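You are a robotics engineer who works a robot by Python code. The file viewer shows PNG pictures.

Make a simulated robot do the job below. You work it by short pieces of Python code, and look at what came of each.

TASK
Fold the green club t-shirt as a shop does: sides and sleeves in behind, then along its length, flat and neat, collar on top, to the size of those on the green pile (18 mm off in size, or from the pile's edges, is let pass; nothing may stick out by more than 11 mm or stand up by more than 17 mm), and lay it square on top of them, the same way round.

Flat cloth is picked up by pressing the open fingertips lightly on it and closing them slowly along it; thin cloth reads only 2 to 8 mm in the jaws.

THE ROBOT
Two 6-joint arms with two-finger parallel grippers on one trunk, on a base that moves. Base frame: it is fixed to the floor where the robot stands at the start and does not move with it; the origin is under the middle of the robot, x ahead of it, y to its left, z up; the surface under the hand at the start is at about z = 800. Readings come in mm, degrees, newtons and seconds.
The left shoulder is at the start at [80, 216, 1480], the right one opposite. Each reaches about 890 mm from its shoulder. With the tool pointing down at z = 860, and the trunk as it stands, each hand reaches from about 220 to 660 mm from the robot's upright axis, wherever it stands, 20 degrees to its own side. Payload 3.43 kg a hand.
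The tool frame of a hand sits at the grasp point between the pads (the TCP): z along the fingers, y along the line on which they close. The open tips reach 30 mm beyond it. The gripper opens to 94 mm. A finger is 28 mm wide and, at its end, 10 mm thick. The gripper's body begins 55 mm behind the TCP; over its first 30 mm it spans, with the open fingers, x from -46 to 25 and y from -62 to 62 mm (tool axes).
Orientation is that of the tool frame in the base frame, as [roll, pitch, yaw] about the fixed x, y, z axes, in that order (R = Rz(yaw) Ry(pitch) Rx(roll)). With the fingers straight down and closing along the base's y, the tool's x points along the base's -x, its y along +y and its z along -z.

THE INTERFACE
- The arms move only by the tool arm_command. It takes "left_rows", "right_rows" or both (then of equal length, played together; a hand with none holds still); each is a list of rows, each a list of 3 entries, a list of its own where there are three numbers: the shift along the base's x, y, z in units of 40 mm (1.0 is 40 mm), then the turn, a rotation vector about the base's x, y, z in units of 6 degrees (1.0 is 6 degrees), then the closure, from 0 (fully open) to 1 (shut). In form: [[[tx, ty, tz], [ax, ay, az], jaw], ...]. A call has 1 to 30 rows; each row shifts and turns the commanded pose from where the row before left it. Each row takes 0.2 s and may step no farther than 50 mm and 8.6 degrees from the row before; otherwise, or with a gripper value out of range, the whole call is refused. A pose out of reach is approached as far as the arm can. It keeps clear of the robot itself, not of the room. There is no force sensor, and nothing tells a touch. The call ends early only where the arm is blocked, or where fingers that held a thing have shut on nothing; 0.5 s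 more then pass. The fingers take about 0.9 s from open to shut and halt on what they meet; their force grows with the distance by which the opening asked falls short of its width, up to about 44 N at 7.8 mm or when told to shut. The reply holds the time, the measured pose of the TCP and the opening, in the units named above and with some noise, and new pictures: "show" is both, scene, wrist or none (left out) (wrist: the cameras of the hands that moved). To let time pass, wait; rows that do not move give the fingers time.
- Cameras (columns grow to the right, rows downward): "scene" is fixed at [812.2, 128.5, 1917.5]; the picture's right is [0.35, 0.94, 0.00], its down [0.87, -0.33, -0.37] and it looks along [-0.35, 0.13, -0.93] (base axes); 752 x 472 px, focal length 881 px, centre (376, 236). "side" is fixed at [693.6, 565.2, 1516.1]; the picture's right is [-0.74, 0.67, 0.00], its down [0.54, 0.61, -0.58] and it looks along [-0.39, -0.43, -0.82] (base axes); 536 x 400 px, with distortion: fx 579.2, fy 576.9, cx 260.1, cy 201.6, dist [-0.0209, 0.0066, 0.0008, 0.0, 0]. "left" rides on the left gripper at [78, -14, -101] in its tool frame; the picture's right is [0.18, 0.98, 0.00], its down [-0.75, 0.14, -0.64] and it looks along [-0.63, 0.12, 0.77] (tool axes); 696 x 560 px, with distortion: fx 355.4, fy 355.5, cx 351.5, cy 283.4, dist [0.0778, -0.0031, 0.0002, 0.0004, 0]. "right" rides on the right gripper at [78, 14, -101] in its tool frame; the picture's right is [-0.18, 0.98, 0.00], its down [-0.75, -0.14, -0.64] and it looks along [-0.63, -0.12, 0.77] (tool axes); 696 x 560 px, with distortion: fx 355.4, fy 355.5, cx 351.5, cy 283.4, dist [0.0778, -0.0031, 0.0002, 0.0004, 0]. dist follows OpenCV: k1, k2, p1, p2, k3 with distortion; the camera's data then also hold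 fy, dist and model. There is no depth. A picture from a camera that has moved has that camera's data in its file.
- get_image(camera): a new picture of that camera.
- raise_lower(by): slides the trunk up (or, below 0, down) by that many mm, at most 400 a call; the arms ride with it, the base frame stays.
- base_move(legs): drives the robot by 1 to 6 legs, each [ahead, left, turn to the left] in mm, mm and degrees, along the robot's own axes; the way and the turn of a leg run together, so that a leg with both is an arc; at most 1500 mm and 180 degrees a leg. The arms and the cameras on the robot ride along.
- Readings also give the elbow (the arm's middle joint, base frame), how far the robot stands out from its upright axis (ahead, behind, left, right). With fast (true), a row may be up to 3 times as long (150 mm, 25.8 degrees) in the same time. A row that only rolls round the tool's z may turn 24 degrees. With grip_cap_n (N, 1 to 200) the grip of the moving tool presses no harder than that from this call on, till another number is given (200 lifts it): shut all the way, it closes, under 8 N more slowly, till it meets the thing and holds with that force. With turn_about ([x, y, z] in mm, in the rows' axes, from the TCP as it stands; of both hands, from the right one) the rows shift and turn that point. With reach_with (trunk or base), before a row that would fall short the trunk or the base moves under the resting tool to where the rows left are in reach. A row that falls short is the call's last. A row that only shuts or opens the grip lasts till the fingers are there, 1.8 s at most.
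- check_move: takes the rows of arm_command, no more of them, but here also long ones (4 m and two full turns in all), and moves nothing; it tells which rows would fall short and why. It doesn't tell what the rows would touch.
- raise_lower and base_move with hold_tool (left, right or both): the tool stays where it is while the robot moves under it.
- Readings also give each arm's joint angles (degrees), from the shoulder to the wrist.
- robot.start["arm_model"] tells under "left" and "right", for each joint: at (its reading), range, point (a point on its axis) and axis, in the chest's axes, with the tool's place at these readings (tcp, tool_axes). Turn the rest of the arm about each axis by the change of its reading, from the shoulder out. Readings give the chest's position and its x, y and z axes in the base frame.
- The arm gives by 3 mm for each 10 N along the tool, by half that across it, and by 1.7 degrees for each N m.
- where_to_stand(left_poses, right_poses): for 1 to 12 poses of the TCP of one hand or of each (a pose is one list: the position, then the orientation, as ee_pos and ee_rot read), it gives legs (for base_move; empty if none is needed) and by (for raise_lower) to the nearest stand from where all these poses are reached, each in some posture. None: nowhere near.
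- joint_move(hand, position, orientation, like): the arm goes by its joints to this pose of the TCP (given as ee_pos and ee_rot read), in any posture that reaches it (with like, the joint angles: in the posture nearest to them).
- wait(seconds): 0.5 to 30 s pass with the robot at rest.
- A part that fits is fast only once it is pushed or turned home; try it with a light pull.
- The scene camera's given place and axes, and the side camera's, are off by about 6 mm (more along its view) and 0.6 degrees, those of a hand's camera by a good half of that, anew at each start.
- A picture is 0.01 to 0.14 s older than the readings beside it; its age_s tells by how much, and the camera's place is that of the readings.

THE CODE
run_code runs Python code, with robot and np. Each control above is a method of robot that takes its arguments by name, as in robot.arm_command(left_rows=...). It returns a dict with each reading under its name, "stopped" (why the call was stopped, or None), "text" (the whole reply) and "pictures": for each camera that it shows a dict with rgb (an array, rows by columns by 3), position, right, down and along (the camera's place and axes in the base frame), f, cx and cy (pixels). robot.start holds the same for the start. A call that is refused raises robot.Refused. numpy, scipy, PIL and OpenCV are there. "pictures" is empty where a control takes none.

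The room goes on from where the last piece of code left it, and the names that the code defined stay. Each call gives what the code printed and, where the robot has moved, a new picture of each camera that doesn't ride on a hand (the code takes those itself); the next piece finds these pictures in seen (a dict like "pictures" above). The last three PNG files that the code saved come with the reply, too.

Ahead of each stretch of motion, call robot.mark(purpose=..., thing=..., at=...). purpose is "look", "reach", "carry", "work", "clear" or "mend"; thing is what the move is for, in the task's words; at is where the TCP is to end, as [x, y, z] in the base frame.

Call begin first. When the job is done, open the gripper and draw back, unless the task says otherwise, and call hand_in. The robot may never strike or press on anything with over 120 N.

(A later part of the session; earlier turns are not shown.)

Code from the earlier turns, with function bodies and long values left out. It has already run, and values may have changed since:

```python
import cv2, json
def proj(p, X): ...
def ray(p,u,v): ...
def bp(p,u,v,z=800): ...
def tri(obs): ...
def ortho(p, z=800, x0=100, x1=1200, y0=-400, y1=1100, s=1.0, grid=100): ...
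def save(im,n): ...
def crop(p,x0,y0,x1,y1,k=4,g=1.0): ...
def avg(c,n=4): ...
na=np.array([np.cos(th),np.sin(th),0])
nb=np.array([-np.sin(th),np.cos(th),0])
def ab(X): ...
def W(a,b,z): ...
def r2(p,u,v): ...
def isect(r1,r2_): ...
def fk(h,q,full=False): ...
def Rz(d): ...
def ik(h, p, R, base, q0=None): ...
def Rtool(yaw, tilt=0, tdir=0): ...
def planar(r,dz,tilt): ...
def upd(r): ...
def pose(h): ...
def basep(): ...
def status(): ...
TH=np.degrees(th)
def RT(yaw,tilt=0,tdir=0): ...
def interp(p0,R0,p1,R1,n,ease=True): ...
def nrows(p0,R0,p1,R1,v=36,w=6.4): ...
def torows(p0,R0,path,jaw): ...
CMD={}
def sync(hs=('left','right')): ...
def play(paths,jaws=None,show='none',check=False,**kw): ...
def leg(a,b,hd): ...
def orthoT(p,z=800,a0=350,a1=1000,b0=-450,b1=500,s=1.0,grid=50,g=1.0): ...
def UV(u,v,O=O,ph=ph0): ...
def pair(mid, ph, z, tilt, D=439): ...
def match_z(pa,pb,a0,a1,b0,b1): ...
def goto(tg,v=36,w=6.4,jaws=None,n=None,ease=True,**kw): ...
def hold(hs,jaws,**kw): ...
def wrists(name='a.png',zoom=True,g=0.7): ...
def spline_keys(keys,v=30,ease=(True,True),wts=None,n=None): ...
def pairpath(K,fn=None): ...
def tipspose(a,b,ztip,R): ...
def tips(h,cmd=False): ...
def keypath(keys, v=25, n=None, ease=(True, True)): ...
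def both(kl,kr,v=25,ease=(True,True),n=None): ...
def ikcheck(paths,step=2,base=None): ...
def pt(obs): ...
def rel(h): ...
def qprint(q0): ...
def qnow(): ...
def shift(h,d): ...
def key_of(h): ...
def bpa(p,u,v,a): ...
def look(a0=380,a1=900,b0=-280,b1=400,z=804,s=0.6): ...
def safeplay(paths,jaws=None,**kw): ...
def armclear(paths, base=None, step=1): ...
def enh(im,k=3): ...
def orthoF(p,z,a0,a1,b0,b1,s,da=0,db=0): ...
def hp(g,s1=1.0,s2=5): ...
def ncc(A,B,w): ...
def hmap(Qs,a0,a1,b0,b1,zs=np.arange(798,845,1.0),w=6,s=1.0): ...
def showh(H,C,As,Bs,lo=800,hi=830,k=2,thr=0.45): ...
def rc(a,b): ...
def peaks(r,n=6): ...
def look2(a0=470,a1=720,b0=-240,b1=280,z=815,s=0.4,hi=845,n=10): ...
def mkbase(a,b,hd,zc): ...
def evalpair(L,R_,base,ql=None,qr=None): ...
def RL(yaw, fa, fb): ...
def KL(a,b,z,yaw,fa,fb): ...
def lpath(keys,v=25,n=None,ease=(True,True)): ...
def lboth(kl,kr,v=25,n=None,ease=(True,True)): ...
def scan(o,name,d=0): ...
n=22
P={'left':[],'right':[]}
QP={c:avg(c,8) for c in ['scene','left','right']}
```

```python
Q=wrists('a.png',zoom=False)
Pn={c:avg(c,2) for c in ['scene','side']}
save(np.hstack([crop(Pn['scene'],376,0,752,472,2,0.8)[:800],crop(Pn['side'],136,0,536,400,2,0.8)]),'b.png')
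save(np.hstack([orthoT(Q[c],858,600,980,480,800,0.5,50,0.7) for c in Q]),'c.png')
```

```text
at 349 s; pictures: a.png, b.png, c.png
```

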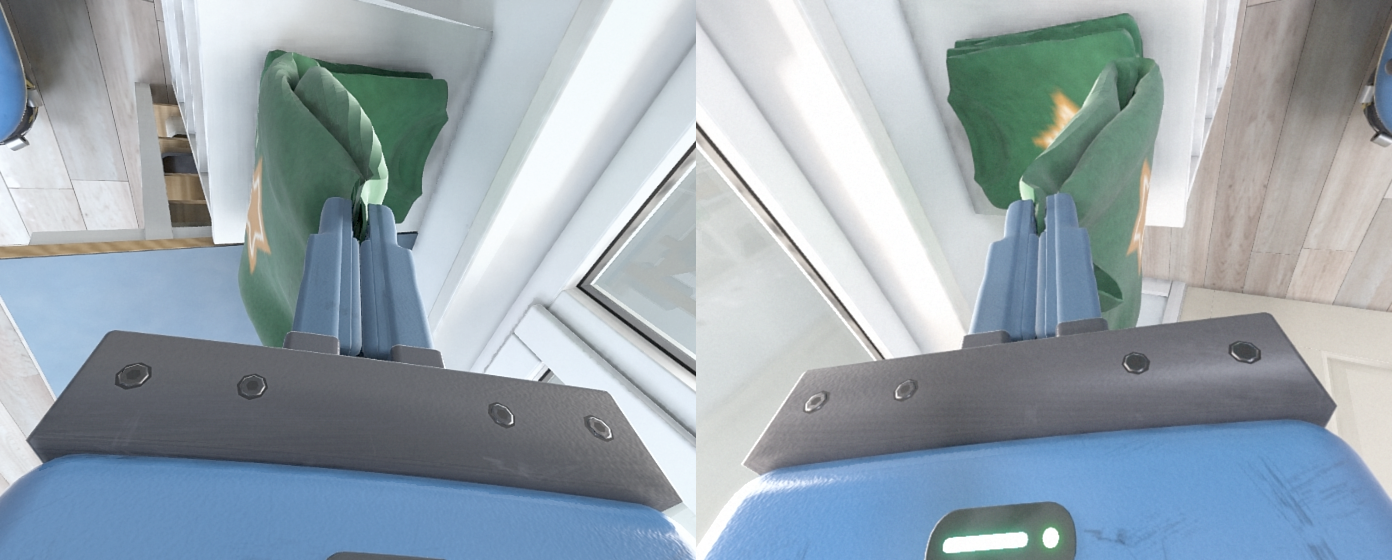

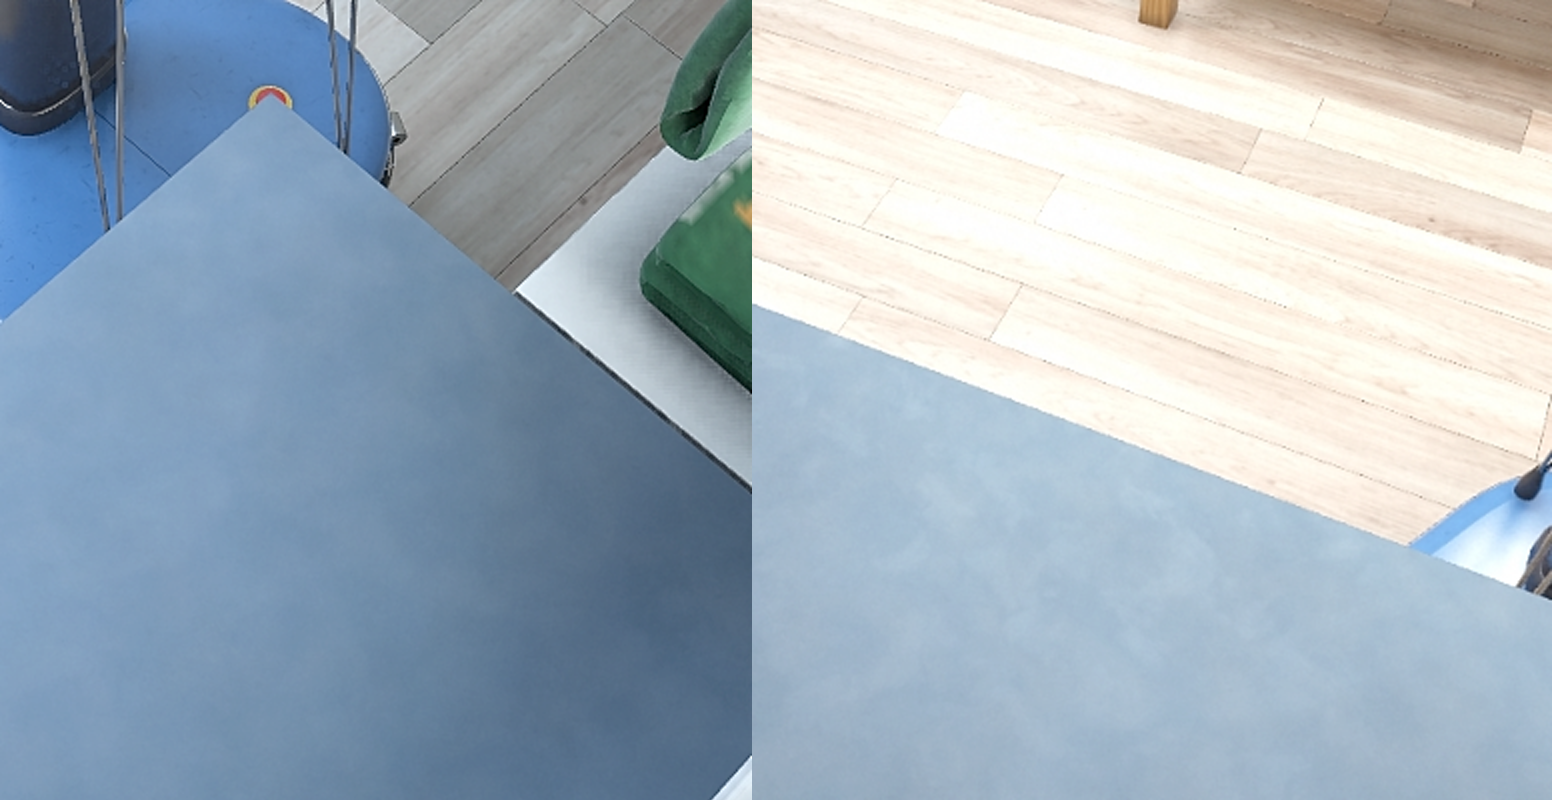

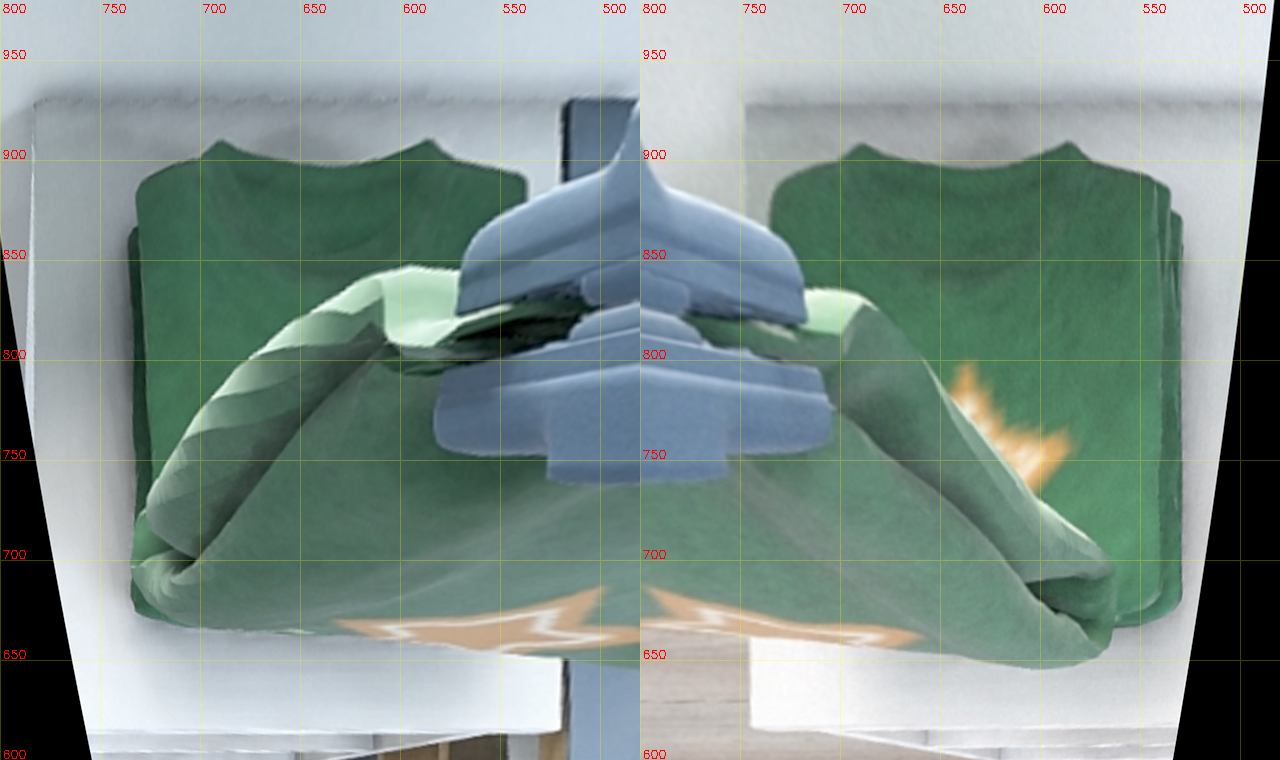

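```python
save(np.hstack([crop(Pn['scene'],672,0,752,100,7,0.6),crop(Q['right'],390,30,490,130,7,0.7),crop(Q['left'],240,30,340,130,7,0.7)]),'a.png')
print(tri([(Pn['scene'],718,76),(Q['right'],449,58)]))
for z in (925,935,945,955):
    print(z,'R',np.round(ab(bp(Q['right'],449,58,z))),'L',np.round(ab(bp(Q['left'],280,52,z))),'S',np.round(ab(bp(Pn['scene'],716,76,z))))
print(ab(Q['left']['position']),ab(Q['right']['position']),ab(Pn['scene']['position']))
```

```text
(array([384.1, 762.6, 930.1]), [array([-3.2, -0.1]), array([-4.6,  4.2])])
925 R [649. 551. 925.] L [666. 744. 925.] S [652. 557. 925.]
935 R [647. 549. 935.] L [663. 745. 935.] S [653. 550. 935.]
945 R [644. 547. 945.] L [660. 747. 945.] S [655. 542. 945.]
955 R [642. 545. 955.] L [657. 748. 955.] S [656. 534. 955.]
[ 570.9  796.2 1255.3] [ 574.9  485.9 1253.5] [ 798.  -198.5 1917.5]
at 349 s; pictures: a.png
```

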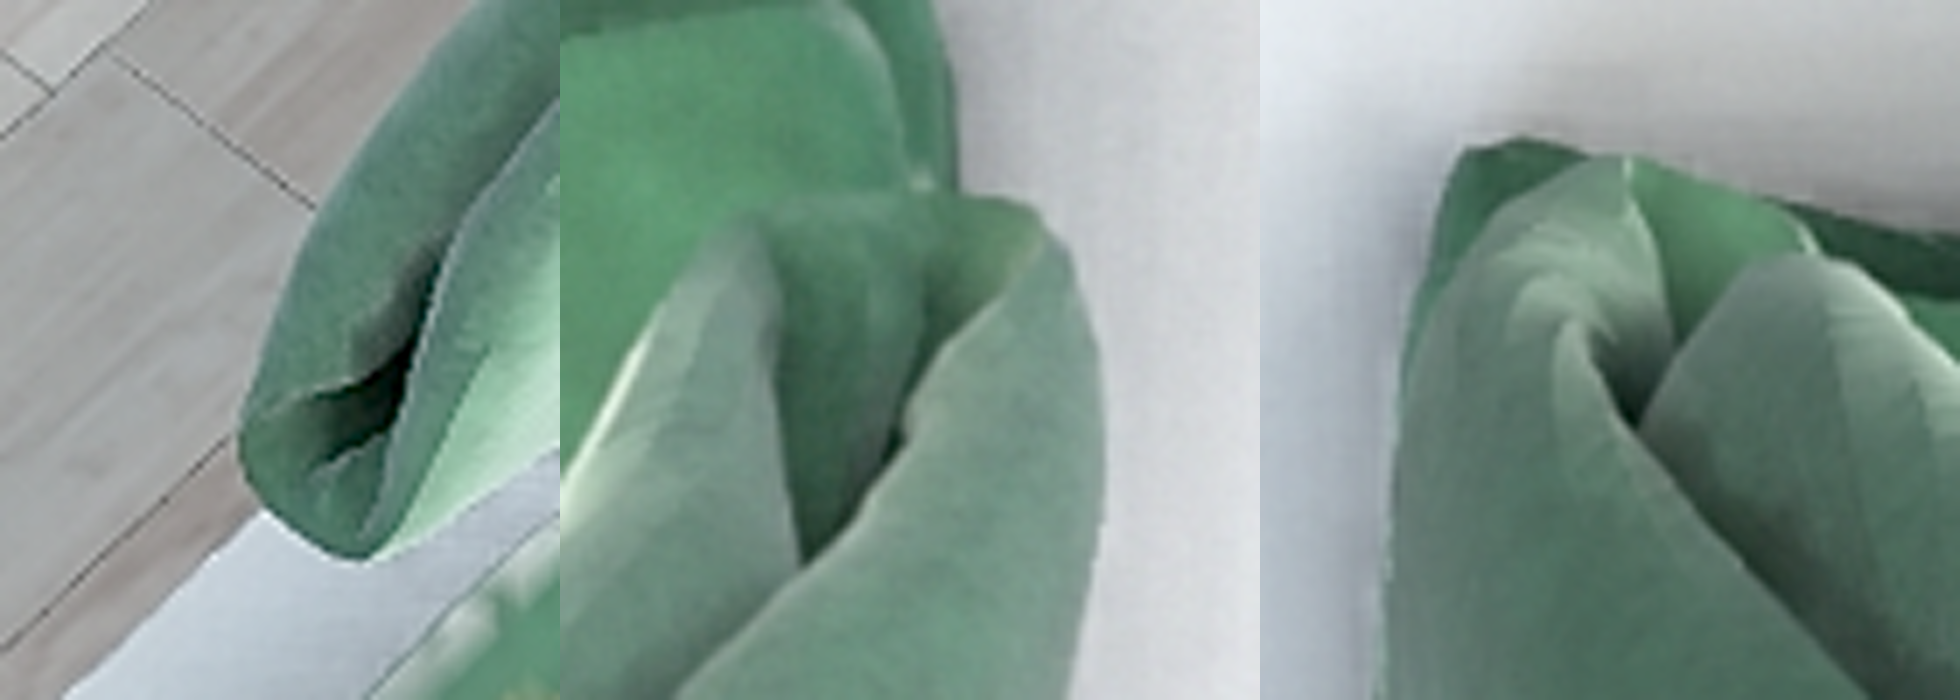

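```python
robot.mark(purpose="carry",thing="green club t-shirt onto the green pile",at=[float(x) for x in W(830,637,925)])
r=robot.raise_lower(by=-62); upd(r); sync(); status()
print(tips('left'),tips('right'))
Q=wrists('a.png',zoom=False)
Pn={c:avg(c,2) for c in ['scene']}
save(np.hstack([crop(Pn['scene'],652,30,752,180,5,0.6),crop(Q['right'],380,0,500,150,5,0.7),crop(Q['left'],220,0,340,150,5,0.7)]),'b.png')
save(np.hstack([orthoT(Q[c],860,600,980,480,800,0.5,50,0.7) for c in Q]),'c.png')
```

```text
left ab [ 626.7  721.  1106.9] z-axis(ab) [0.4, 0.01, -0.92] open 4.9 q [-21.9, 12.8, 0.0, 121.6, -9.7, -112.1, -73.1]
right ab [ 628.2  565.8 1106.8] z-axis(ab) [0.41, 0.01, -0.91] open 4.6 q [-22.0, 12.8, 0.0, 121.6, -9.0, -111.6, -73.4]
base ab [ 122.7  643.5 1444. ] hd 23.6 t 350.5 stopped None
[ 638.8  721.3 1079.4] [ 640.3  566.1 1079.4]
at 352 s; pictures: scene, side, a.png, b.png, c.png
```

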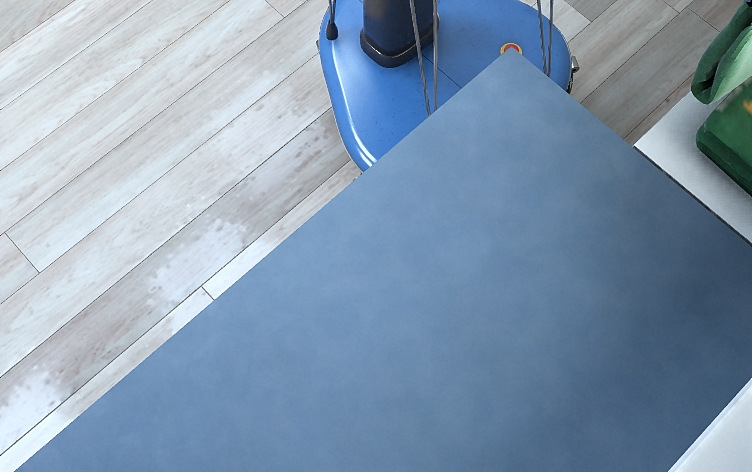

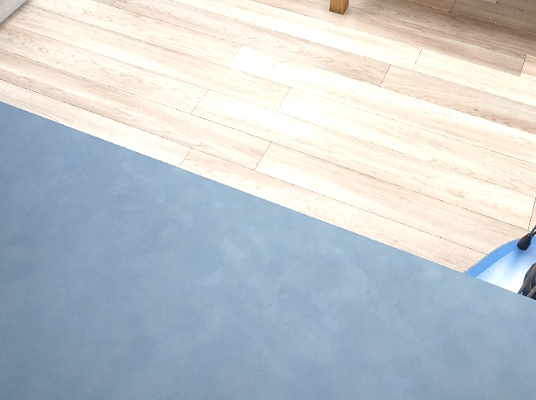

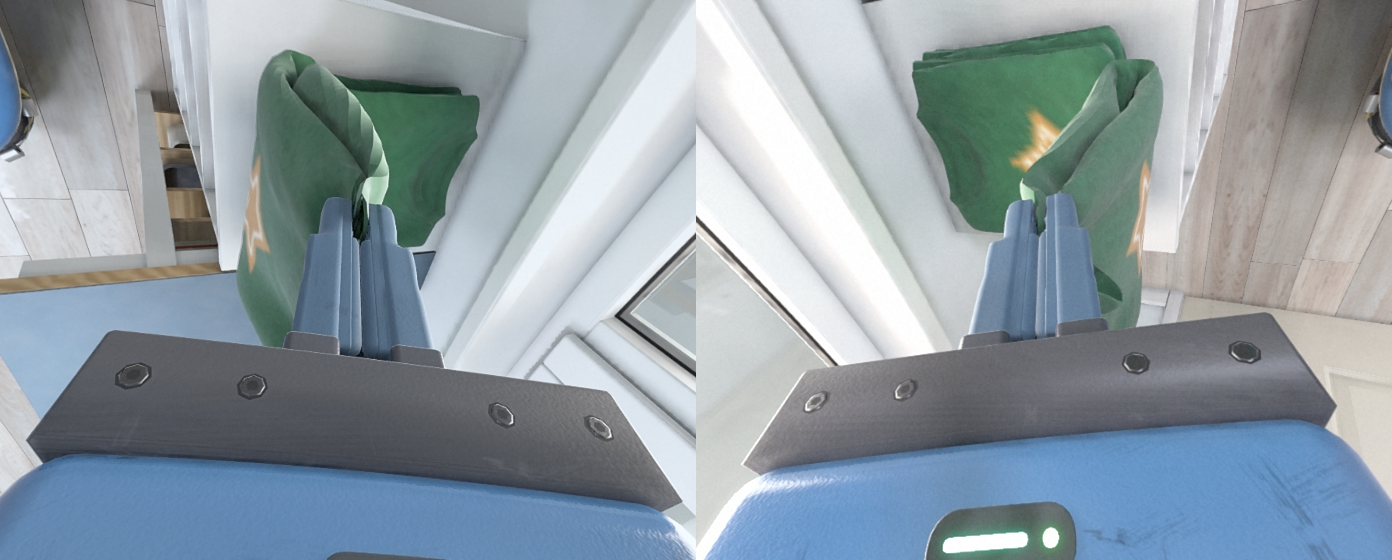

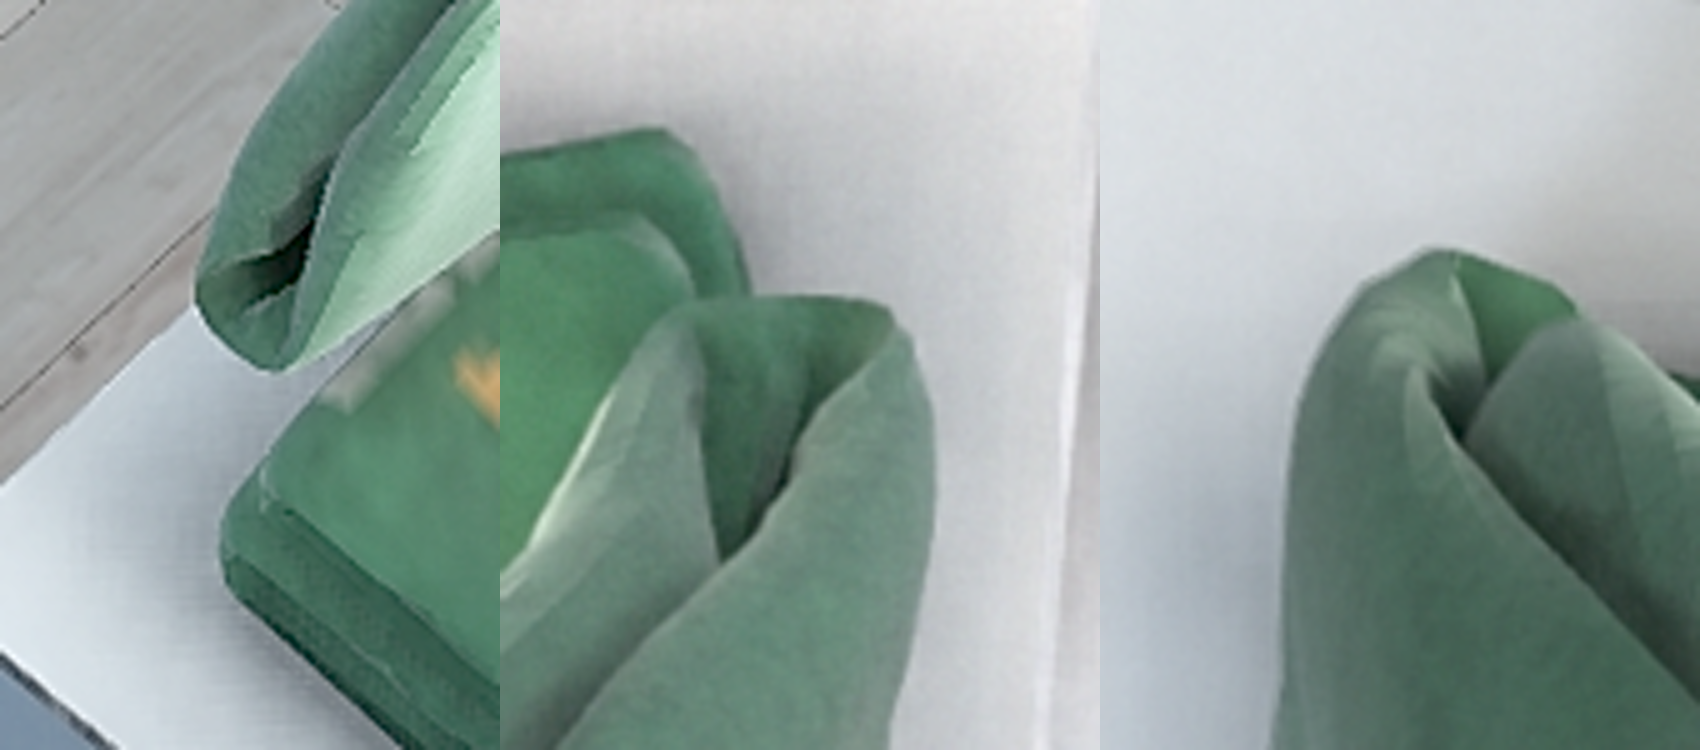

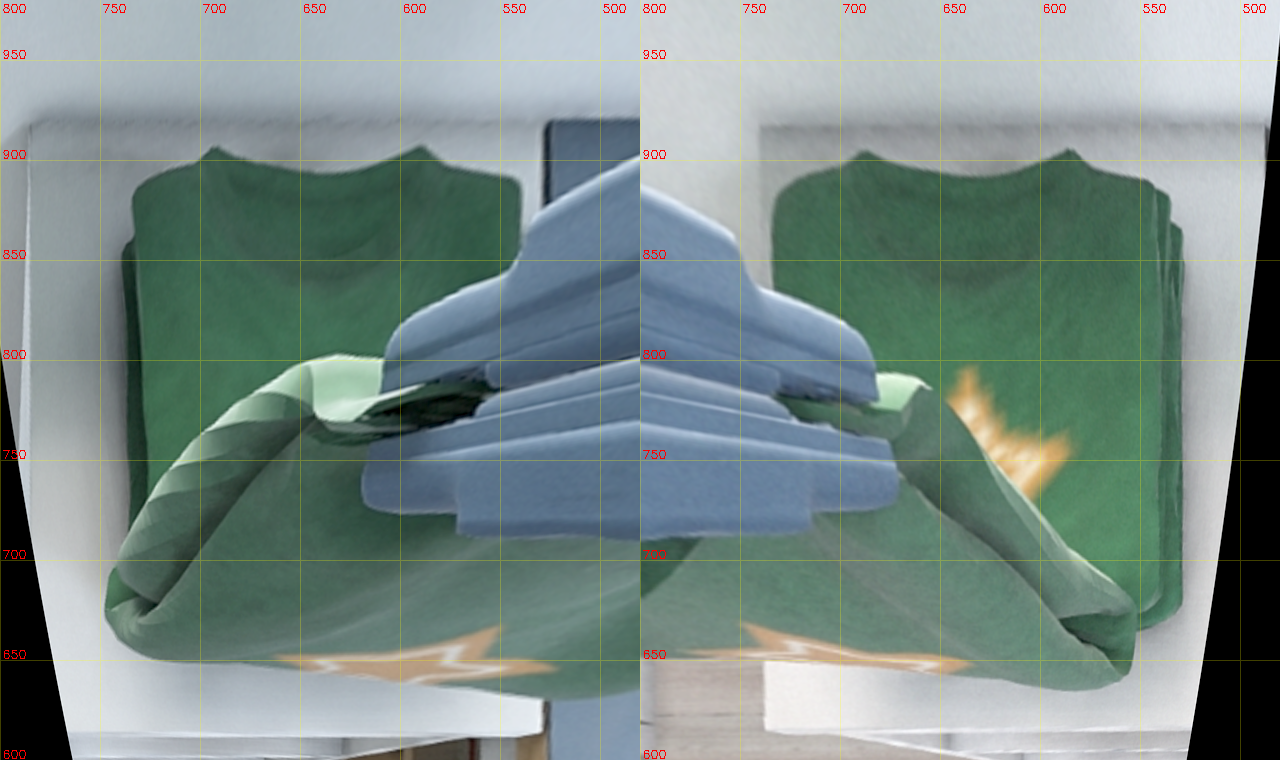

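```python
def keyof(h):
    p,R=CMD[h]; t=ab(p+30*R[:,2]); z=R[:,2]; za,zb=z@na,z@nb
    tilt=np.degrees(np.arccos(-z[2])); n=np.hypot(za,zb)+1e-9
    best=min(np.arange(-180,180,0.1),key=lambda y:np.linalg.norm(RL(y,tilt*za/n,tilt*zb/n)-R))
    return [*t,best,tilt*za/n,tilt*zb/n]
k0={h:keyof(h) for h in('left','right')}; print(np.round(k0['left'],1),np.round(k0['right'],1))
yl,yr=-90,90
A=lboth([k0['left'],[638,709.5,1073,yl,24,0]],[k0['right'],[649,554.3,1073,yr,24,0]],n=5)
B=lboth([[638,709.5,1073,yl,24,0],[643,709.5,1061,yl,24,0],[668,709.5,1049,yl,22.5,0],[700,709.5,1035,yl,21,0]],
        [[649,554.3,1073,yr,24,0],[654,554.3,1061,yr,24,0],[678,554.3,1049,yr,22.5,0],[708,554.3,1035,yr,21,0]],n=9)
PP={h:A[h]+B[h] for h in A}
ikcheck(PP,1)
r=safeplay(PP); status()
Q=wrists('a.png',zoom=False)
Pn={c:avg(c,2) for c in ['scene']}
save(crop(Pn['scene'],632,30,752,230,4,0.6),'b.png')
save(np.hstack([orthoT(Q[c],865,600,980,480,800,0.5,50,0.7) for c in Q]),'c.png')
```

```text
[ 638.8  721.3 1079.4  -89.1   23.7    0.6] [ 640.3  566.1 1079.4   90.8   23.9    0.6]
n 5 dist [155. 155. 155. 156. 156.]
n 9 dist [156. 156. 156. 156. 156. 155. 155. 155. 155.]
left maxerr 0.0 qmin [ -24.3   12.2    0.   103.3  -10.  -111.8  -72.9] qmax [ -20.5   19.3    0.   120.9   -7.2 -102.7  -71.5]
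right maxerr 0.0 qmin [ -20.8   11.7    0.   104.4   -8.6 -111.5  -75.7] qmax [ -16.    18.6    0.   122.    -6.1 -102.7  -74.1]
left err [-1.1  0.9 -1. ]
right err [-0.4  0.3 -0.4]
left ab [ 688.2  710.4 1062. ] z-axis(ab) [0.36, -0.0, -0.93] open 4.9 q [-19.5, 18.6, 0.0, 104.1, -6.8, -102.5, -73.5]
right ab [ 696.9  554.6 1062.6] z-axis(ab) [0.36, -0.0, -0.93] open 4.6 q [-17.0, 18.9, 0.0, 103.9, -6.5, -102.4, -75.1]
base ab [ 122.7  643.5 1444. ] hd 23.6 t 355.0 stopped None
at 355 s; pictures: scene, side, a.png, b.png, c.png
```

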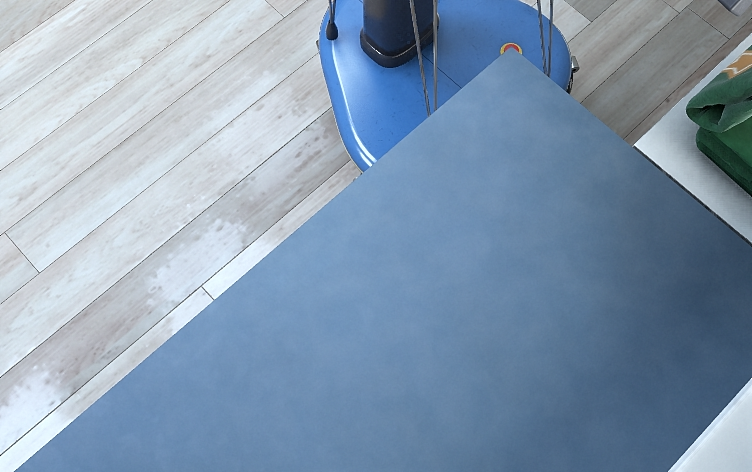

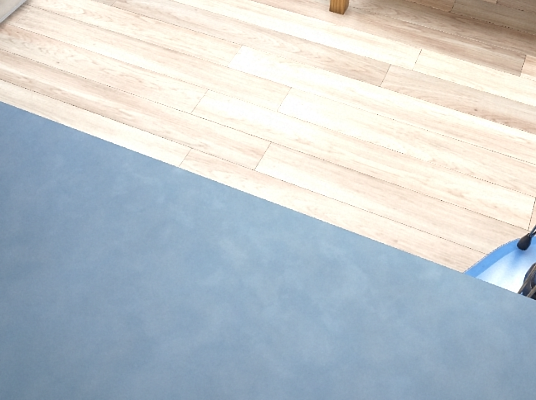

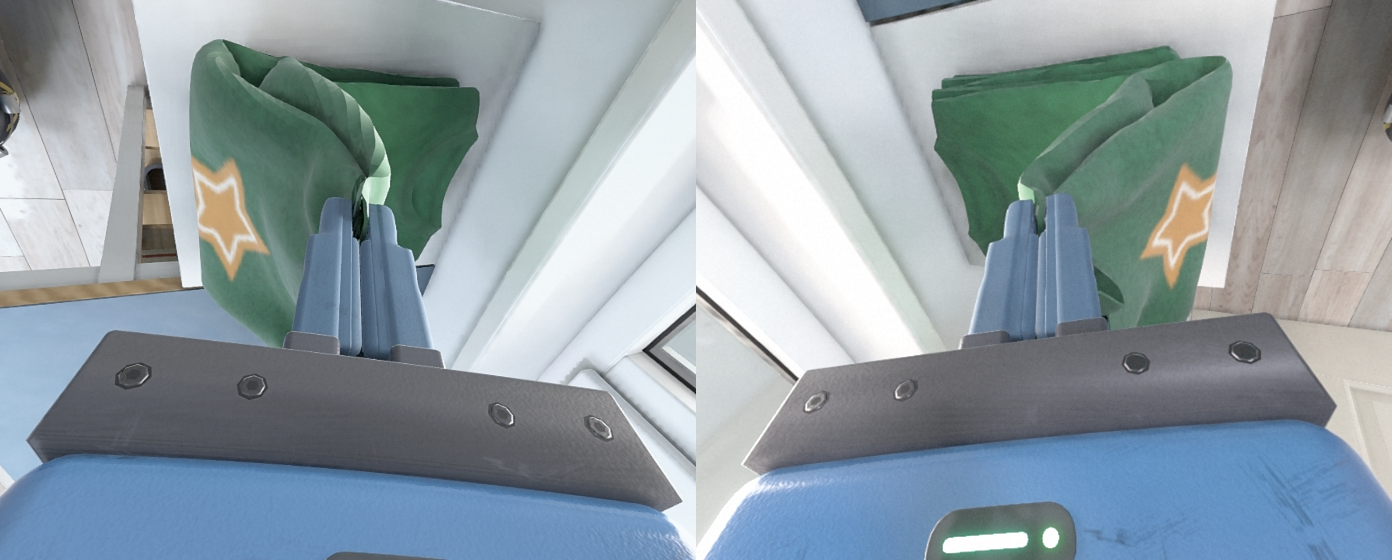

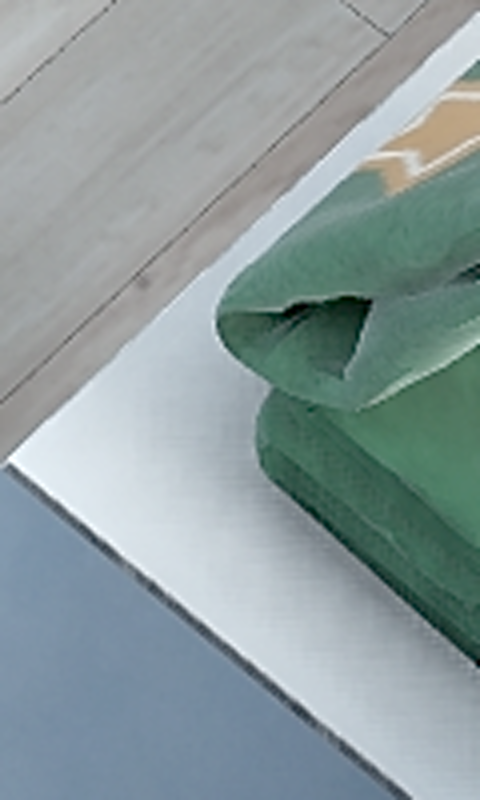

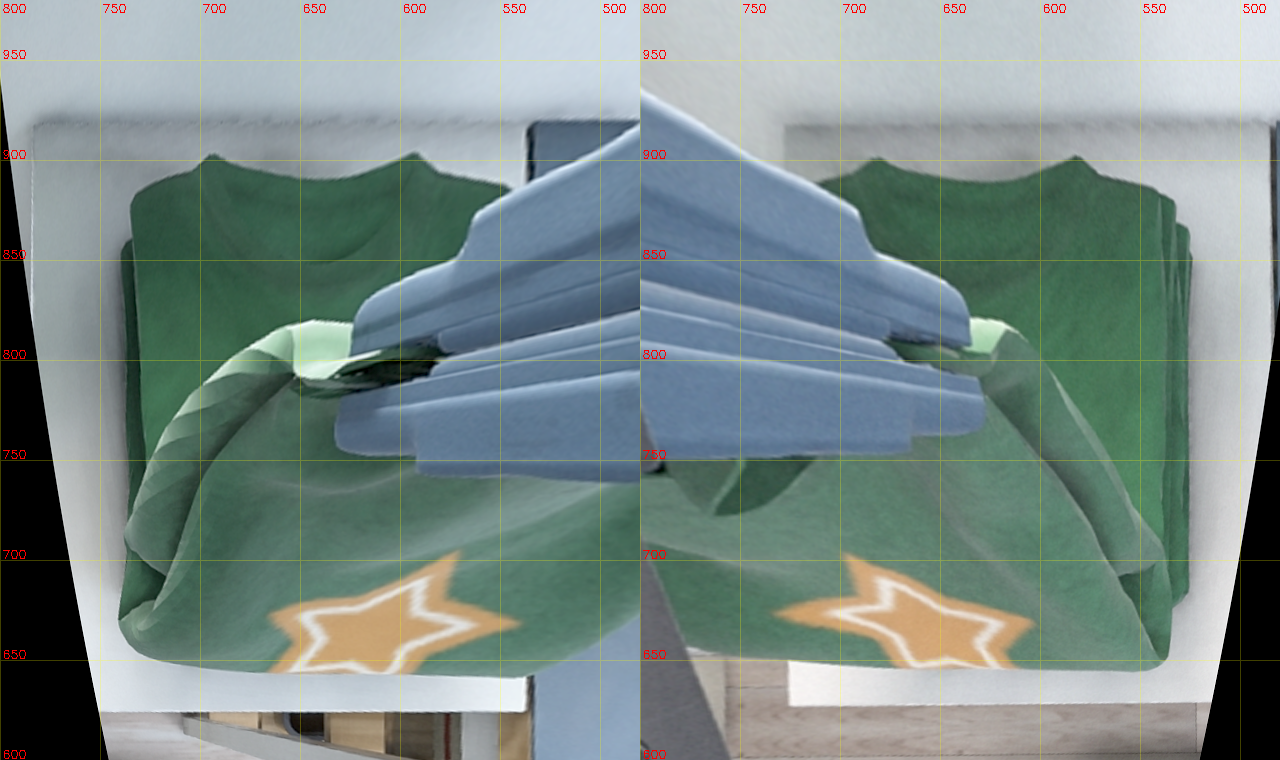

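```python
PP=lboth([[700,709.5,1035,yl,21,0],[750,710,1008,yl,17,0],[792,710.5,975,yl,13,0]],
        [[708,554.3,1035,yr,21,0],[755,555,1008,yr,17,0],[795,555.5,975,yr,13,0]],n=9)
ikcheck(PP,1)
r=safeplay(PP); status()
def lookp(z=872):
    global Q,Pn
    Q=wrists('a.png',zoom=False)
    Pn={c:avg(c,2) for c in ['scene']}
    save(crop(Pn['scene'],632,30,752,230,4,0.6),'b.png')
    save(np.hstack([orthoT(Q[c],z,600,980,480,800,0.5,50,0.7) for c in Q]),'c.png')
lookp()
```

```text
n 9 dist [155. 155. 155. 155. 155. 155. 155. 155. 155.]
left maxerr 0.0 qmin [ -20.2   20.     0.    66.8   -6.9 -102.3  -74.9] qmax [-16.1  35.7   0.  101.8  -3.4 -90.  -73. ]
right maxerr 0.0 qmin [ -15.8   19.3    0.    69.3   -5.9 -102.3  -77.1] qmax [-12.6  34.2   0.  102.9  -3.  -90.9 -75.8]
left err [-1.   0.2 -0.8]
right err [-0.2  1.2 -0.2]
left ab [ 784.3  710.7 1003.4] z-axis(ab) [0.23, -0.0, -0.97] open 4.9 q [-15.4, 35.1, 0.0, 67.7, -3.3, -90.2, -75.5]
right ab [ 788.1  556.7 1004. ] z-axis(ab) [0.23, 0.0, -0.97] open 4.6 q [-13.5, 34.7, 0.0, 68.6, -3.1, -90.4, -76.6]
base ab [ 122.7  643.5 1444. ] hd 23.6 t 358.1 stopped None
at 358 s; pictures: scene, side, a.png, b.png, c.png
```

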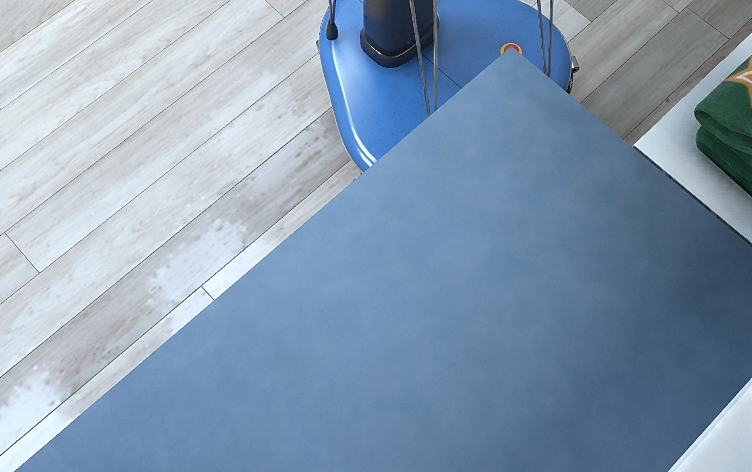

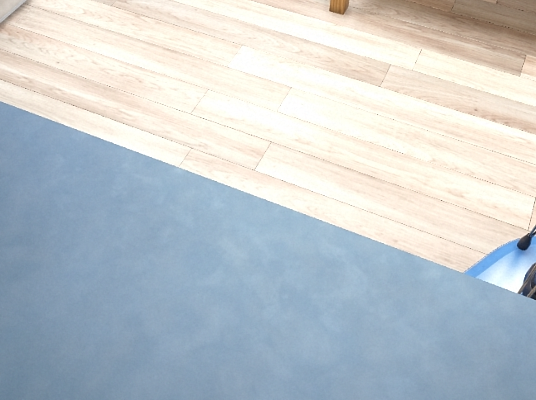

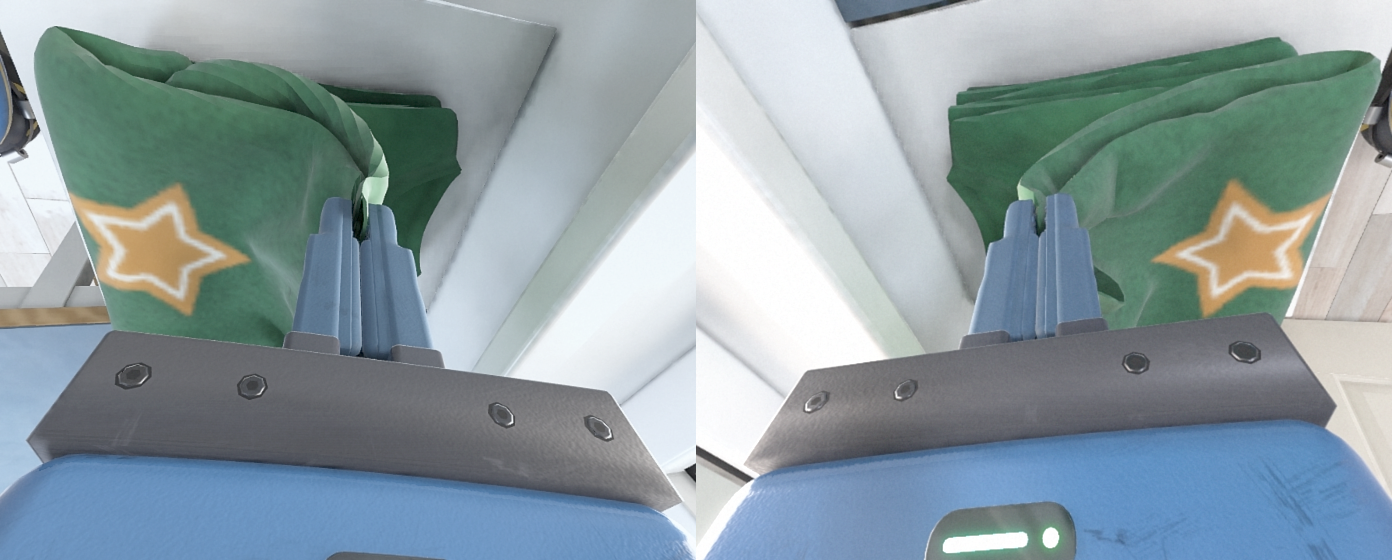

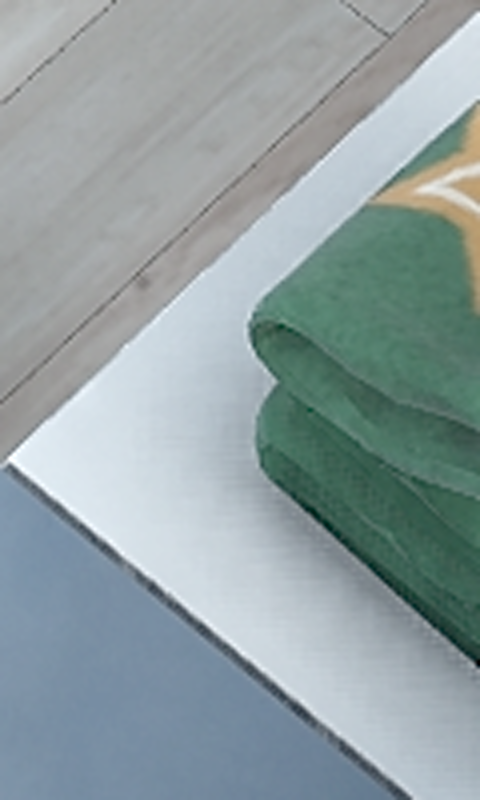

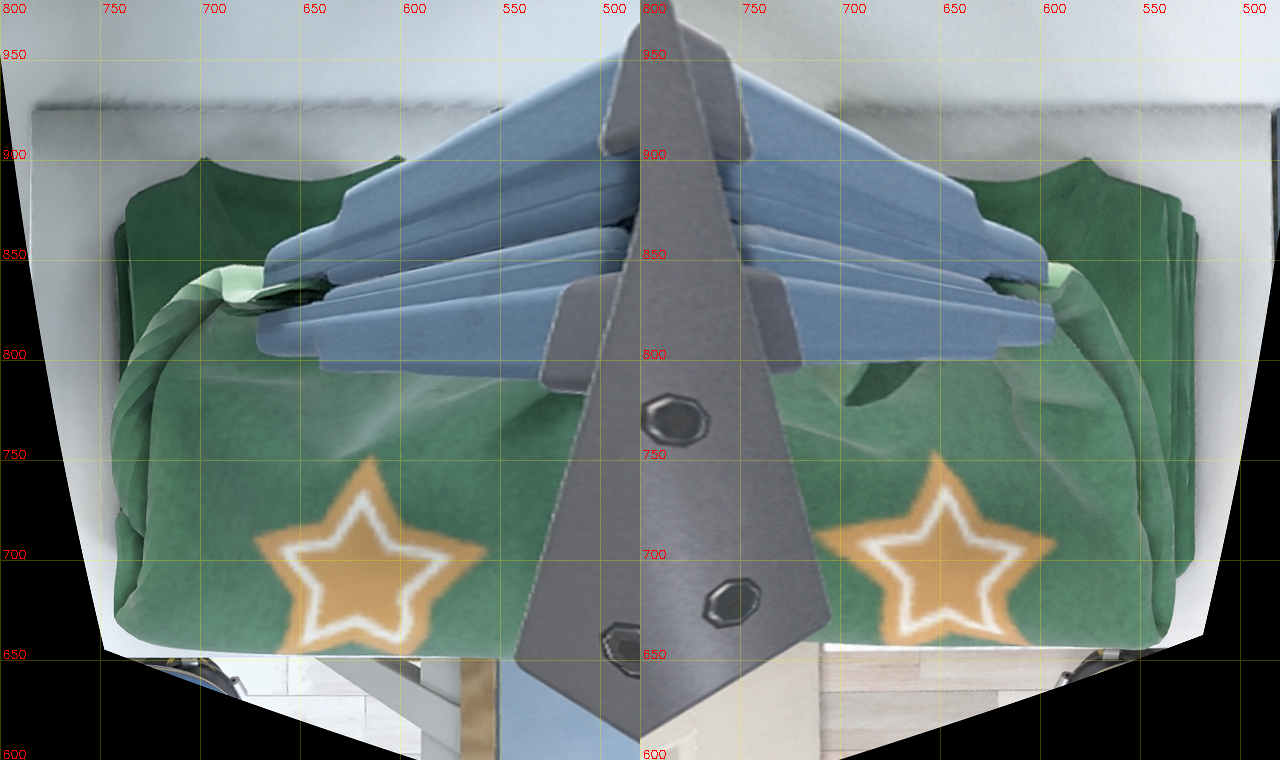

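```python
P0=robot.start['pictures']; print(P0.keys())
save(orthoT(P0['scene'],803,380,990,-504,472,0.7,50,0.8),'a.png')
save(np.hstack([orthoT(QP[c],857,600,980,480,800,0.5,50,0.7) for c in QP]),'b.png')
print(tri([(Q['left'],249,259),(Q['right'],1153-696,261)]))
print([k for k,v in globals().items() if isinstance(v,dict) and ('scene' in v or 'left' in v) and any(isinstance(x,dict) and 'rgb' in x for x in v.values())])
```

```text
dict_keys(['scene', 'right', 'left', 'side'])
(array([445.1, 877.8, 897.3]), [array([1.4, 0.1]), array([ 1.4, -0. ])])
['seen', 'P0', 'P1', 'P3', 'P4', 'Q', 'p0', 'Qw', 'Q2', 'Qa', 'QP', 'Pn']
at 358 s; pictures: a.png, b.png
```

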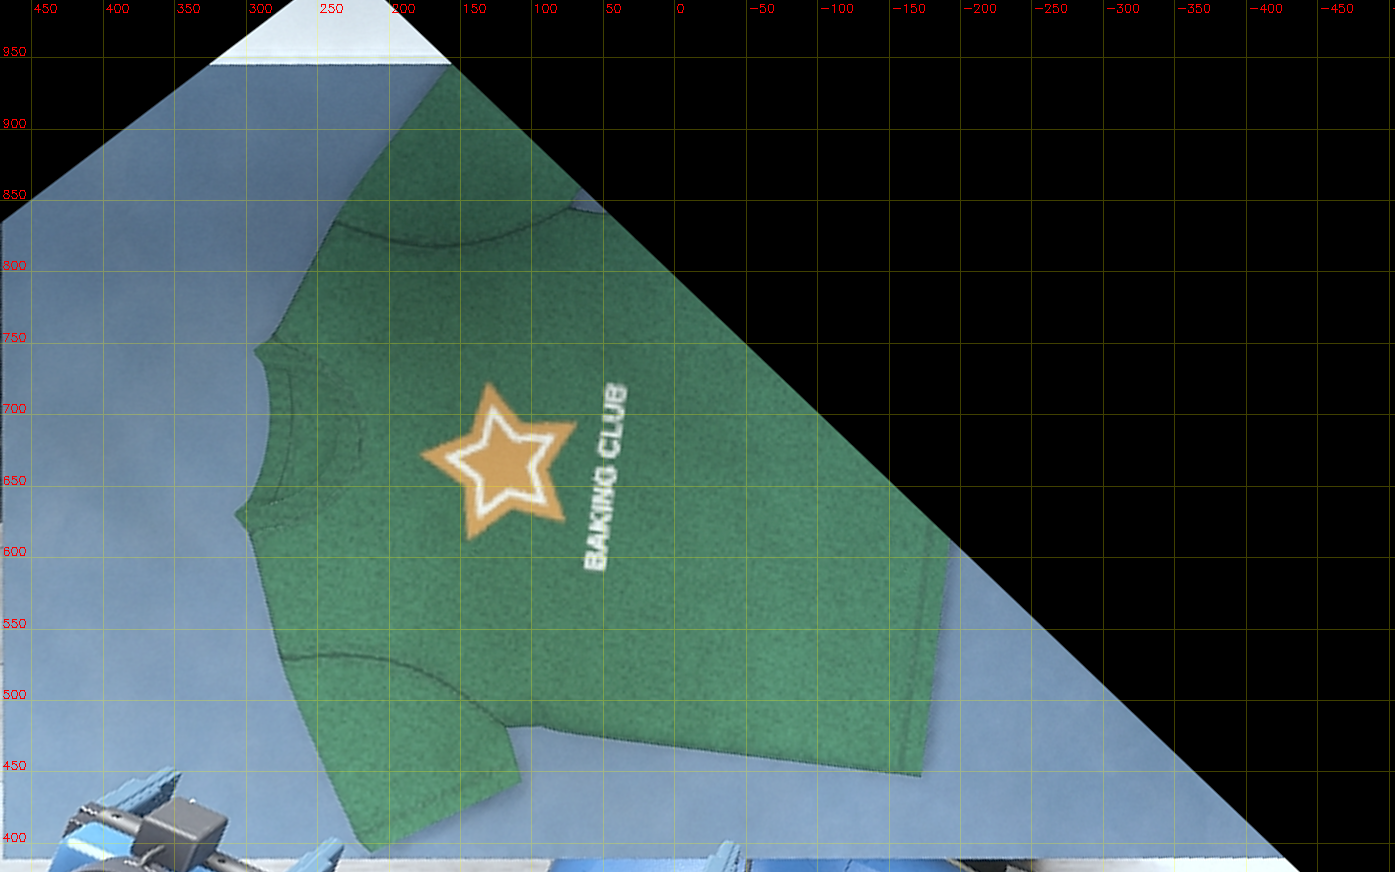

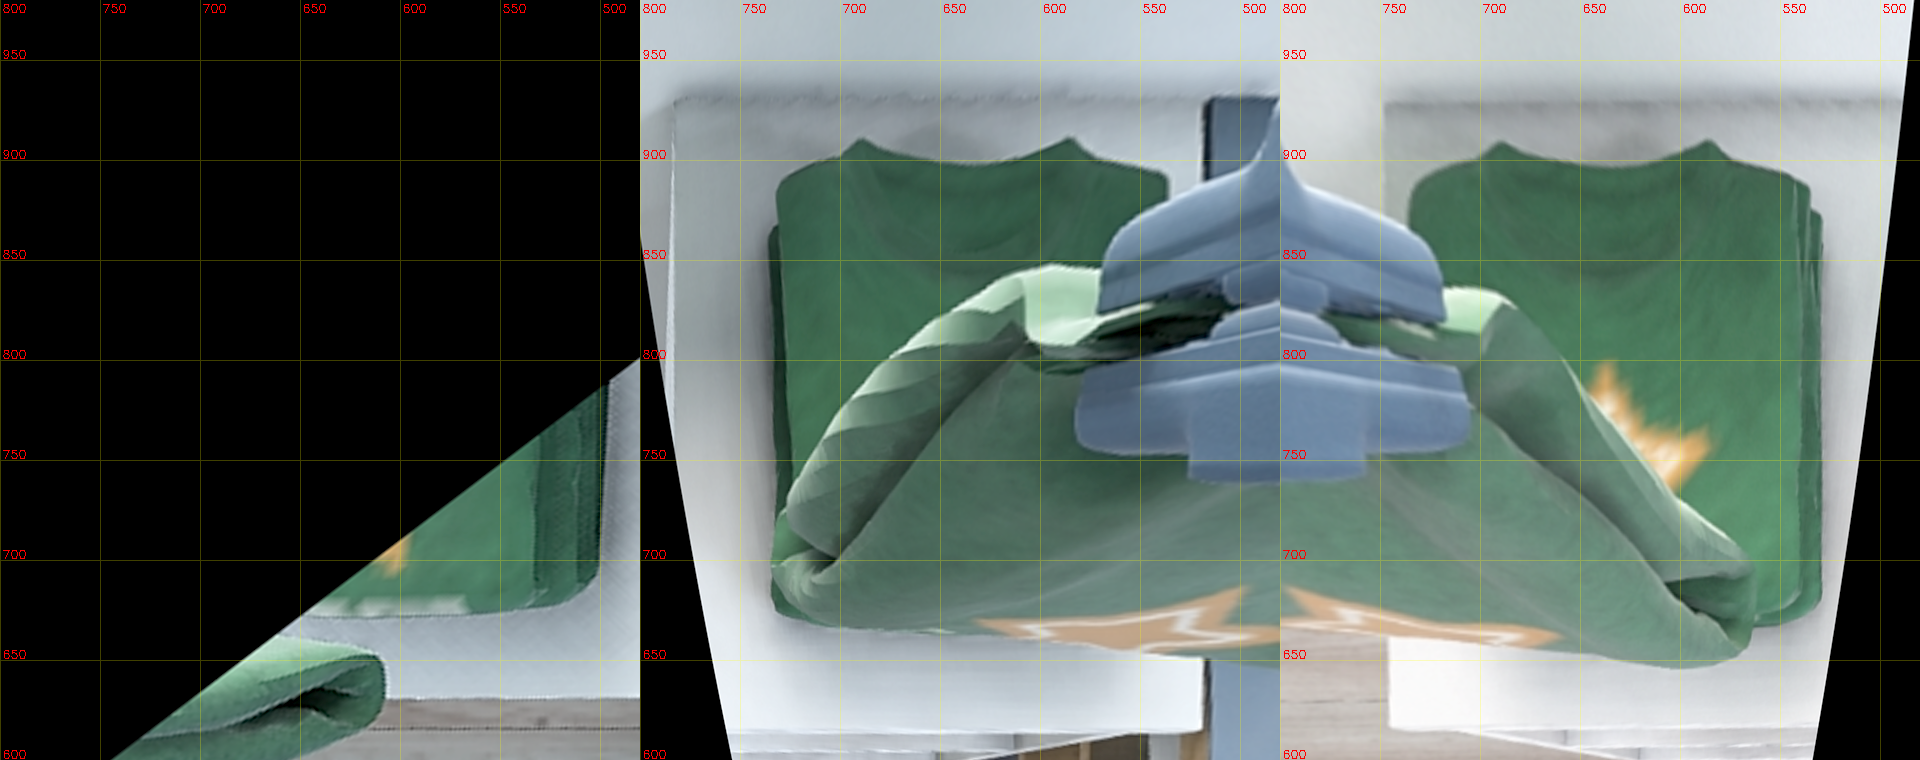

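```python
Q={c:avg(c,4) for c in ['left','right']}
ims=[]
for h in Q:
    p,R=pose(h); im=crop(Q[h],290,140,440,320,5,0.55).copy()
    for z in (30,20,10,0,-10):
        for x in (14,):
            uv,_=proj(Q[h],(p+R@np.array([x,0,z]))[None]); u,v=uv[0]
            cv2.circle(im,(int((u-290+0.5)*5),int((v-140+0.5)*5)),3,(255,0,0),-1); cv2.putText(im,str(30-z),(int((u-290)*5)+50,int((v-140)*5)+5),0,0.5,(255,255,0),1)
    ims.append(im)
save(np.hstack(ims),'a.png')
save(np.hstack([crop(Q['left'],20,0,420,220,2,0.6),crop(Q['right'],296,0,696,220,2,0.6)]),'b.png')
```

```text
at 358 s; pictures: a.png, b.png
```

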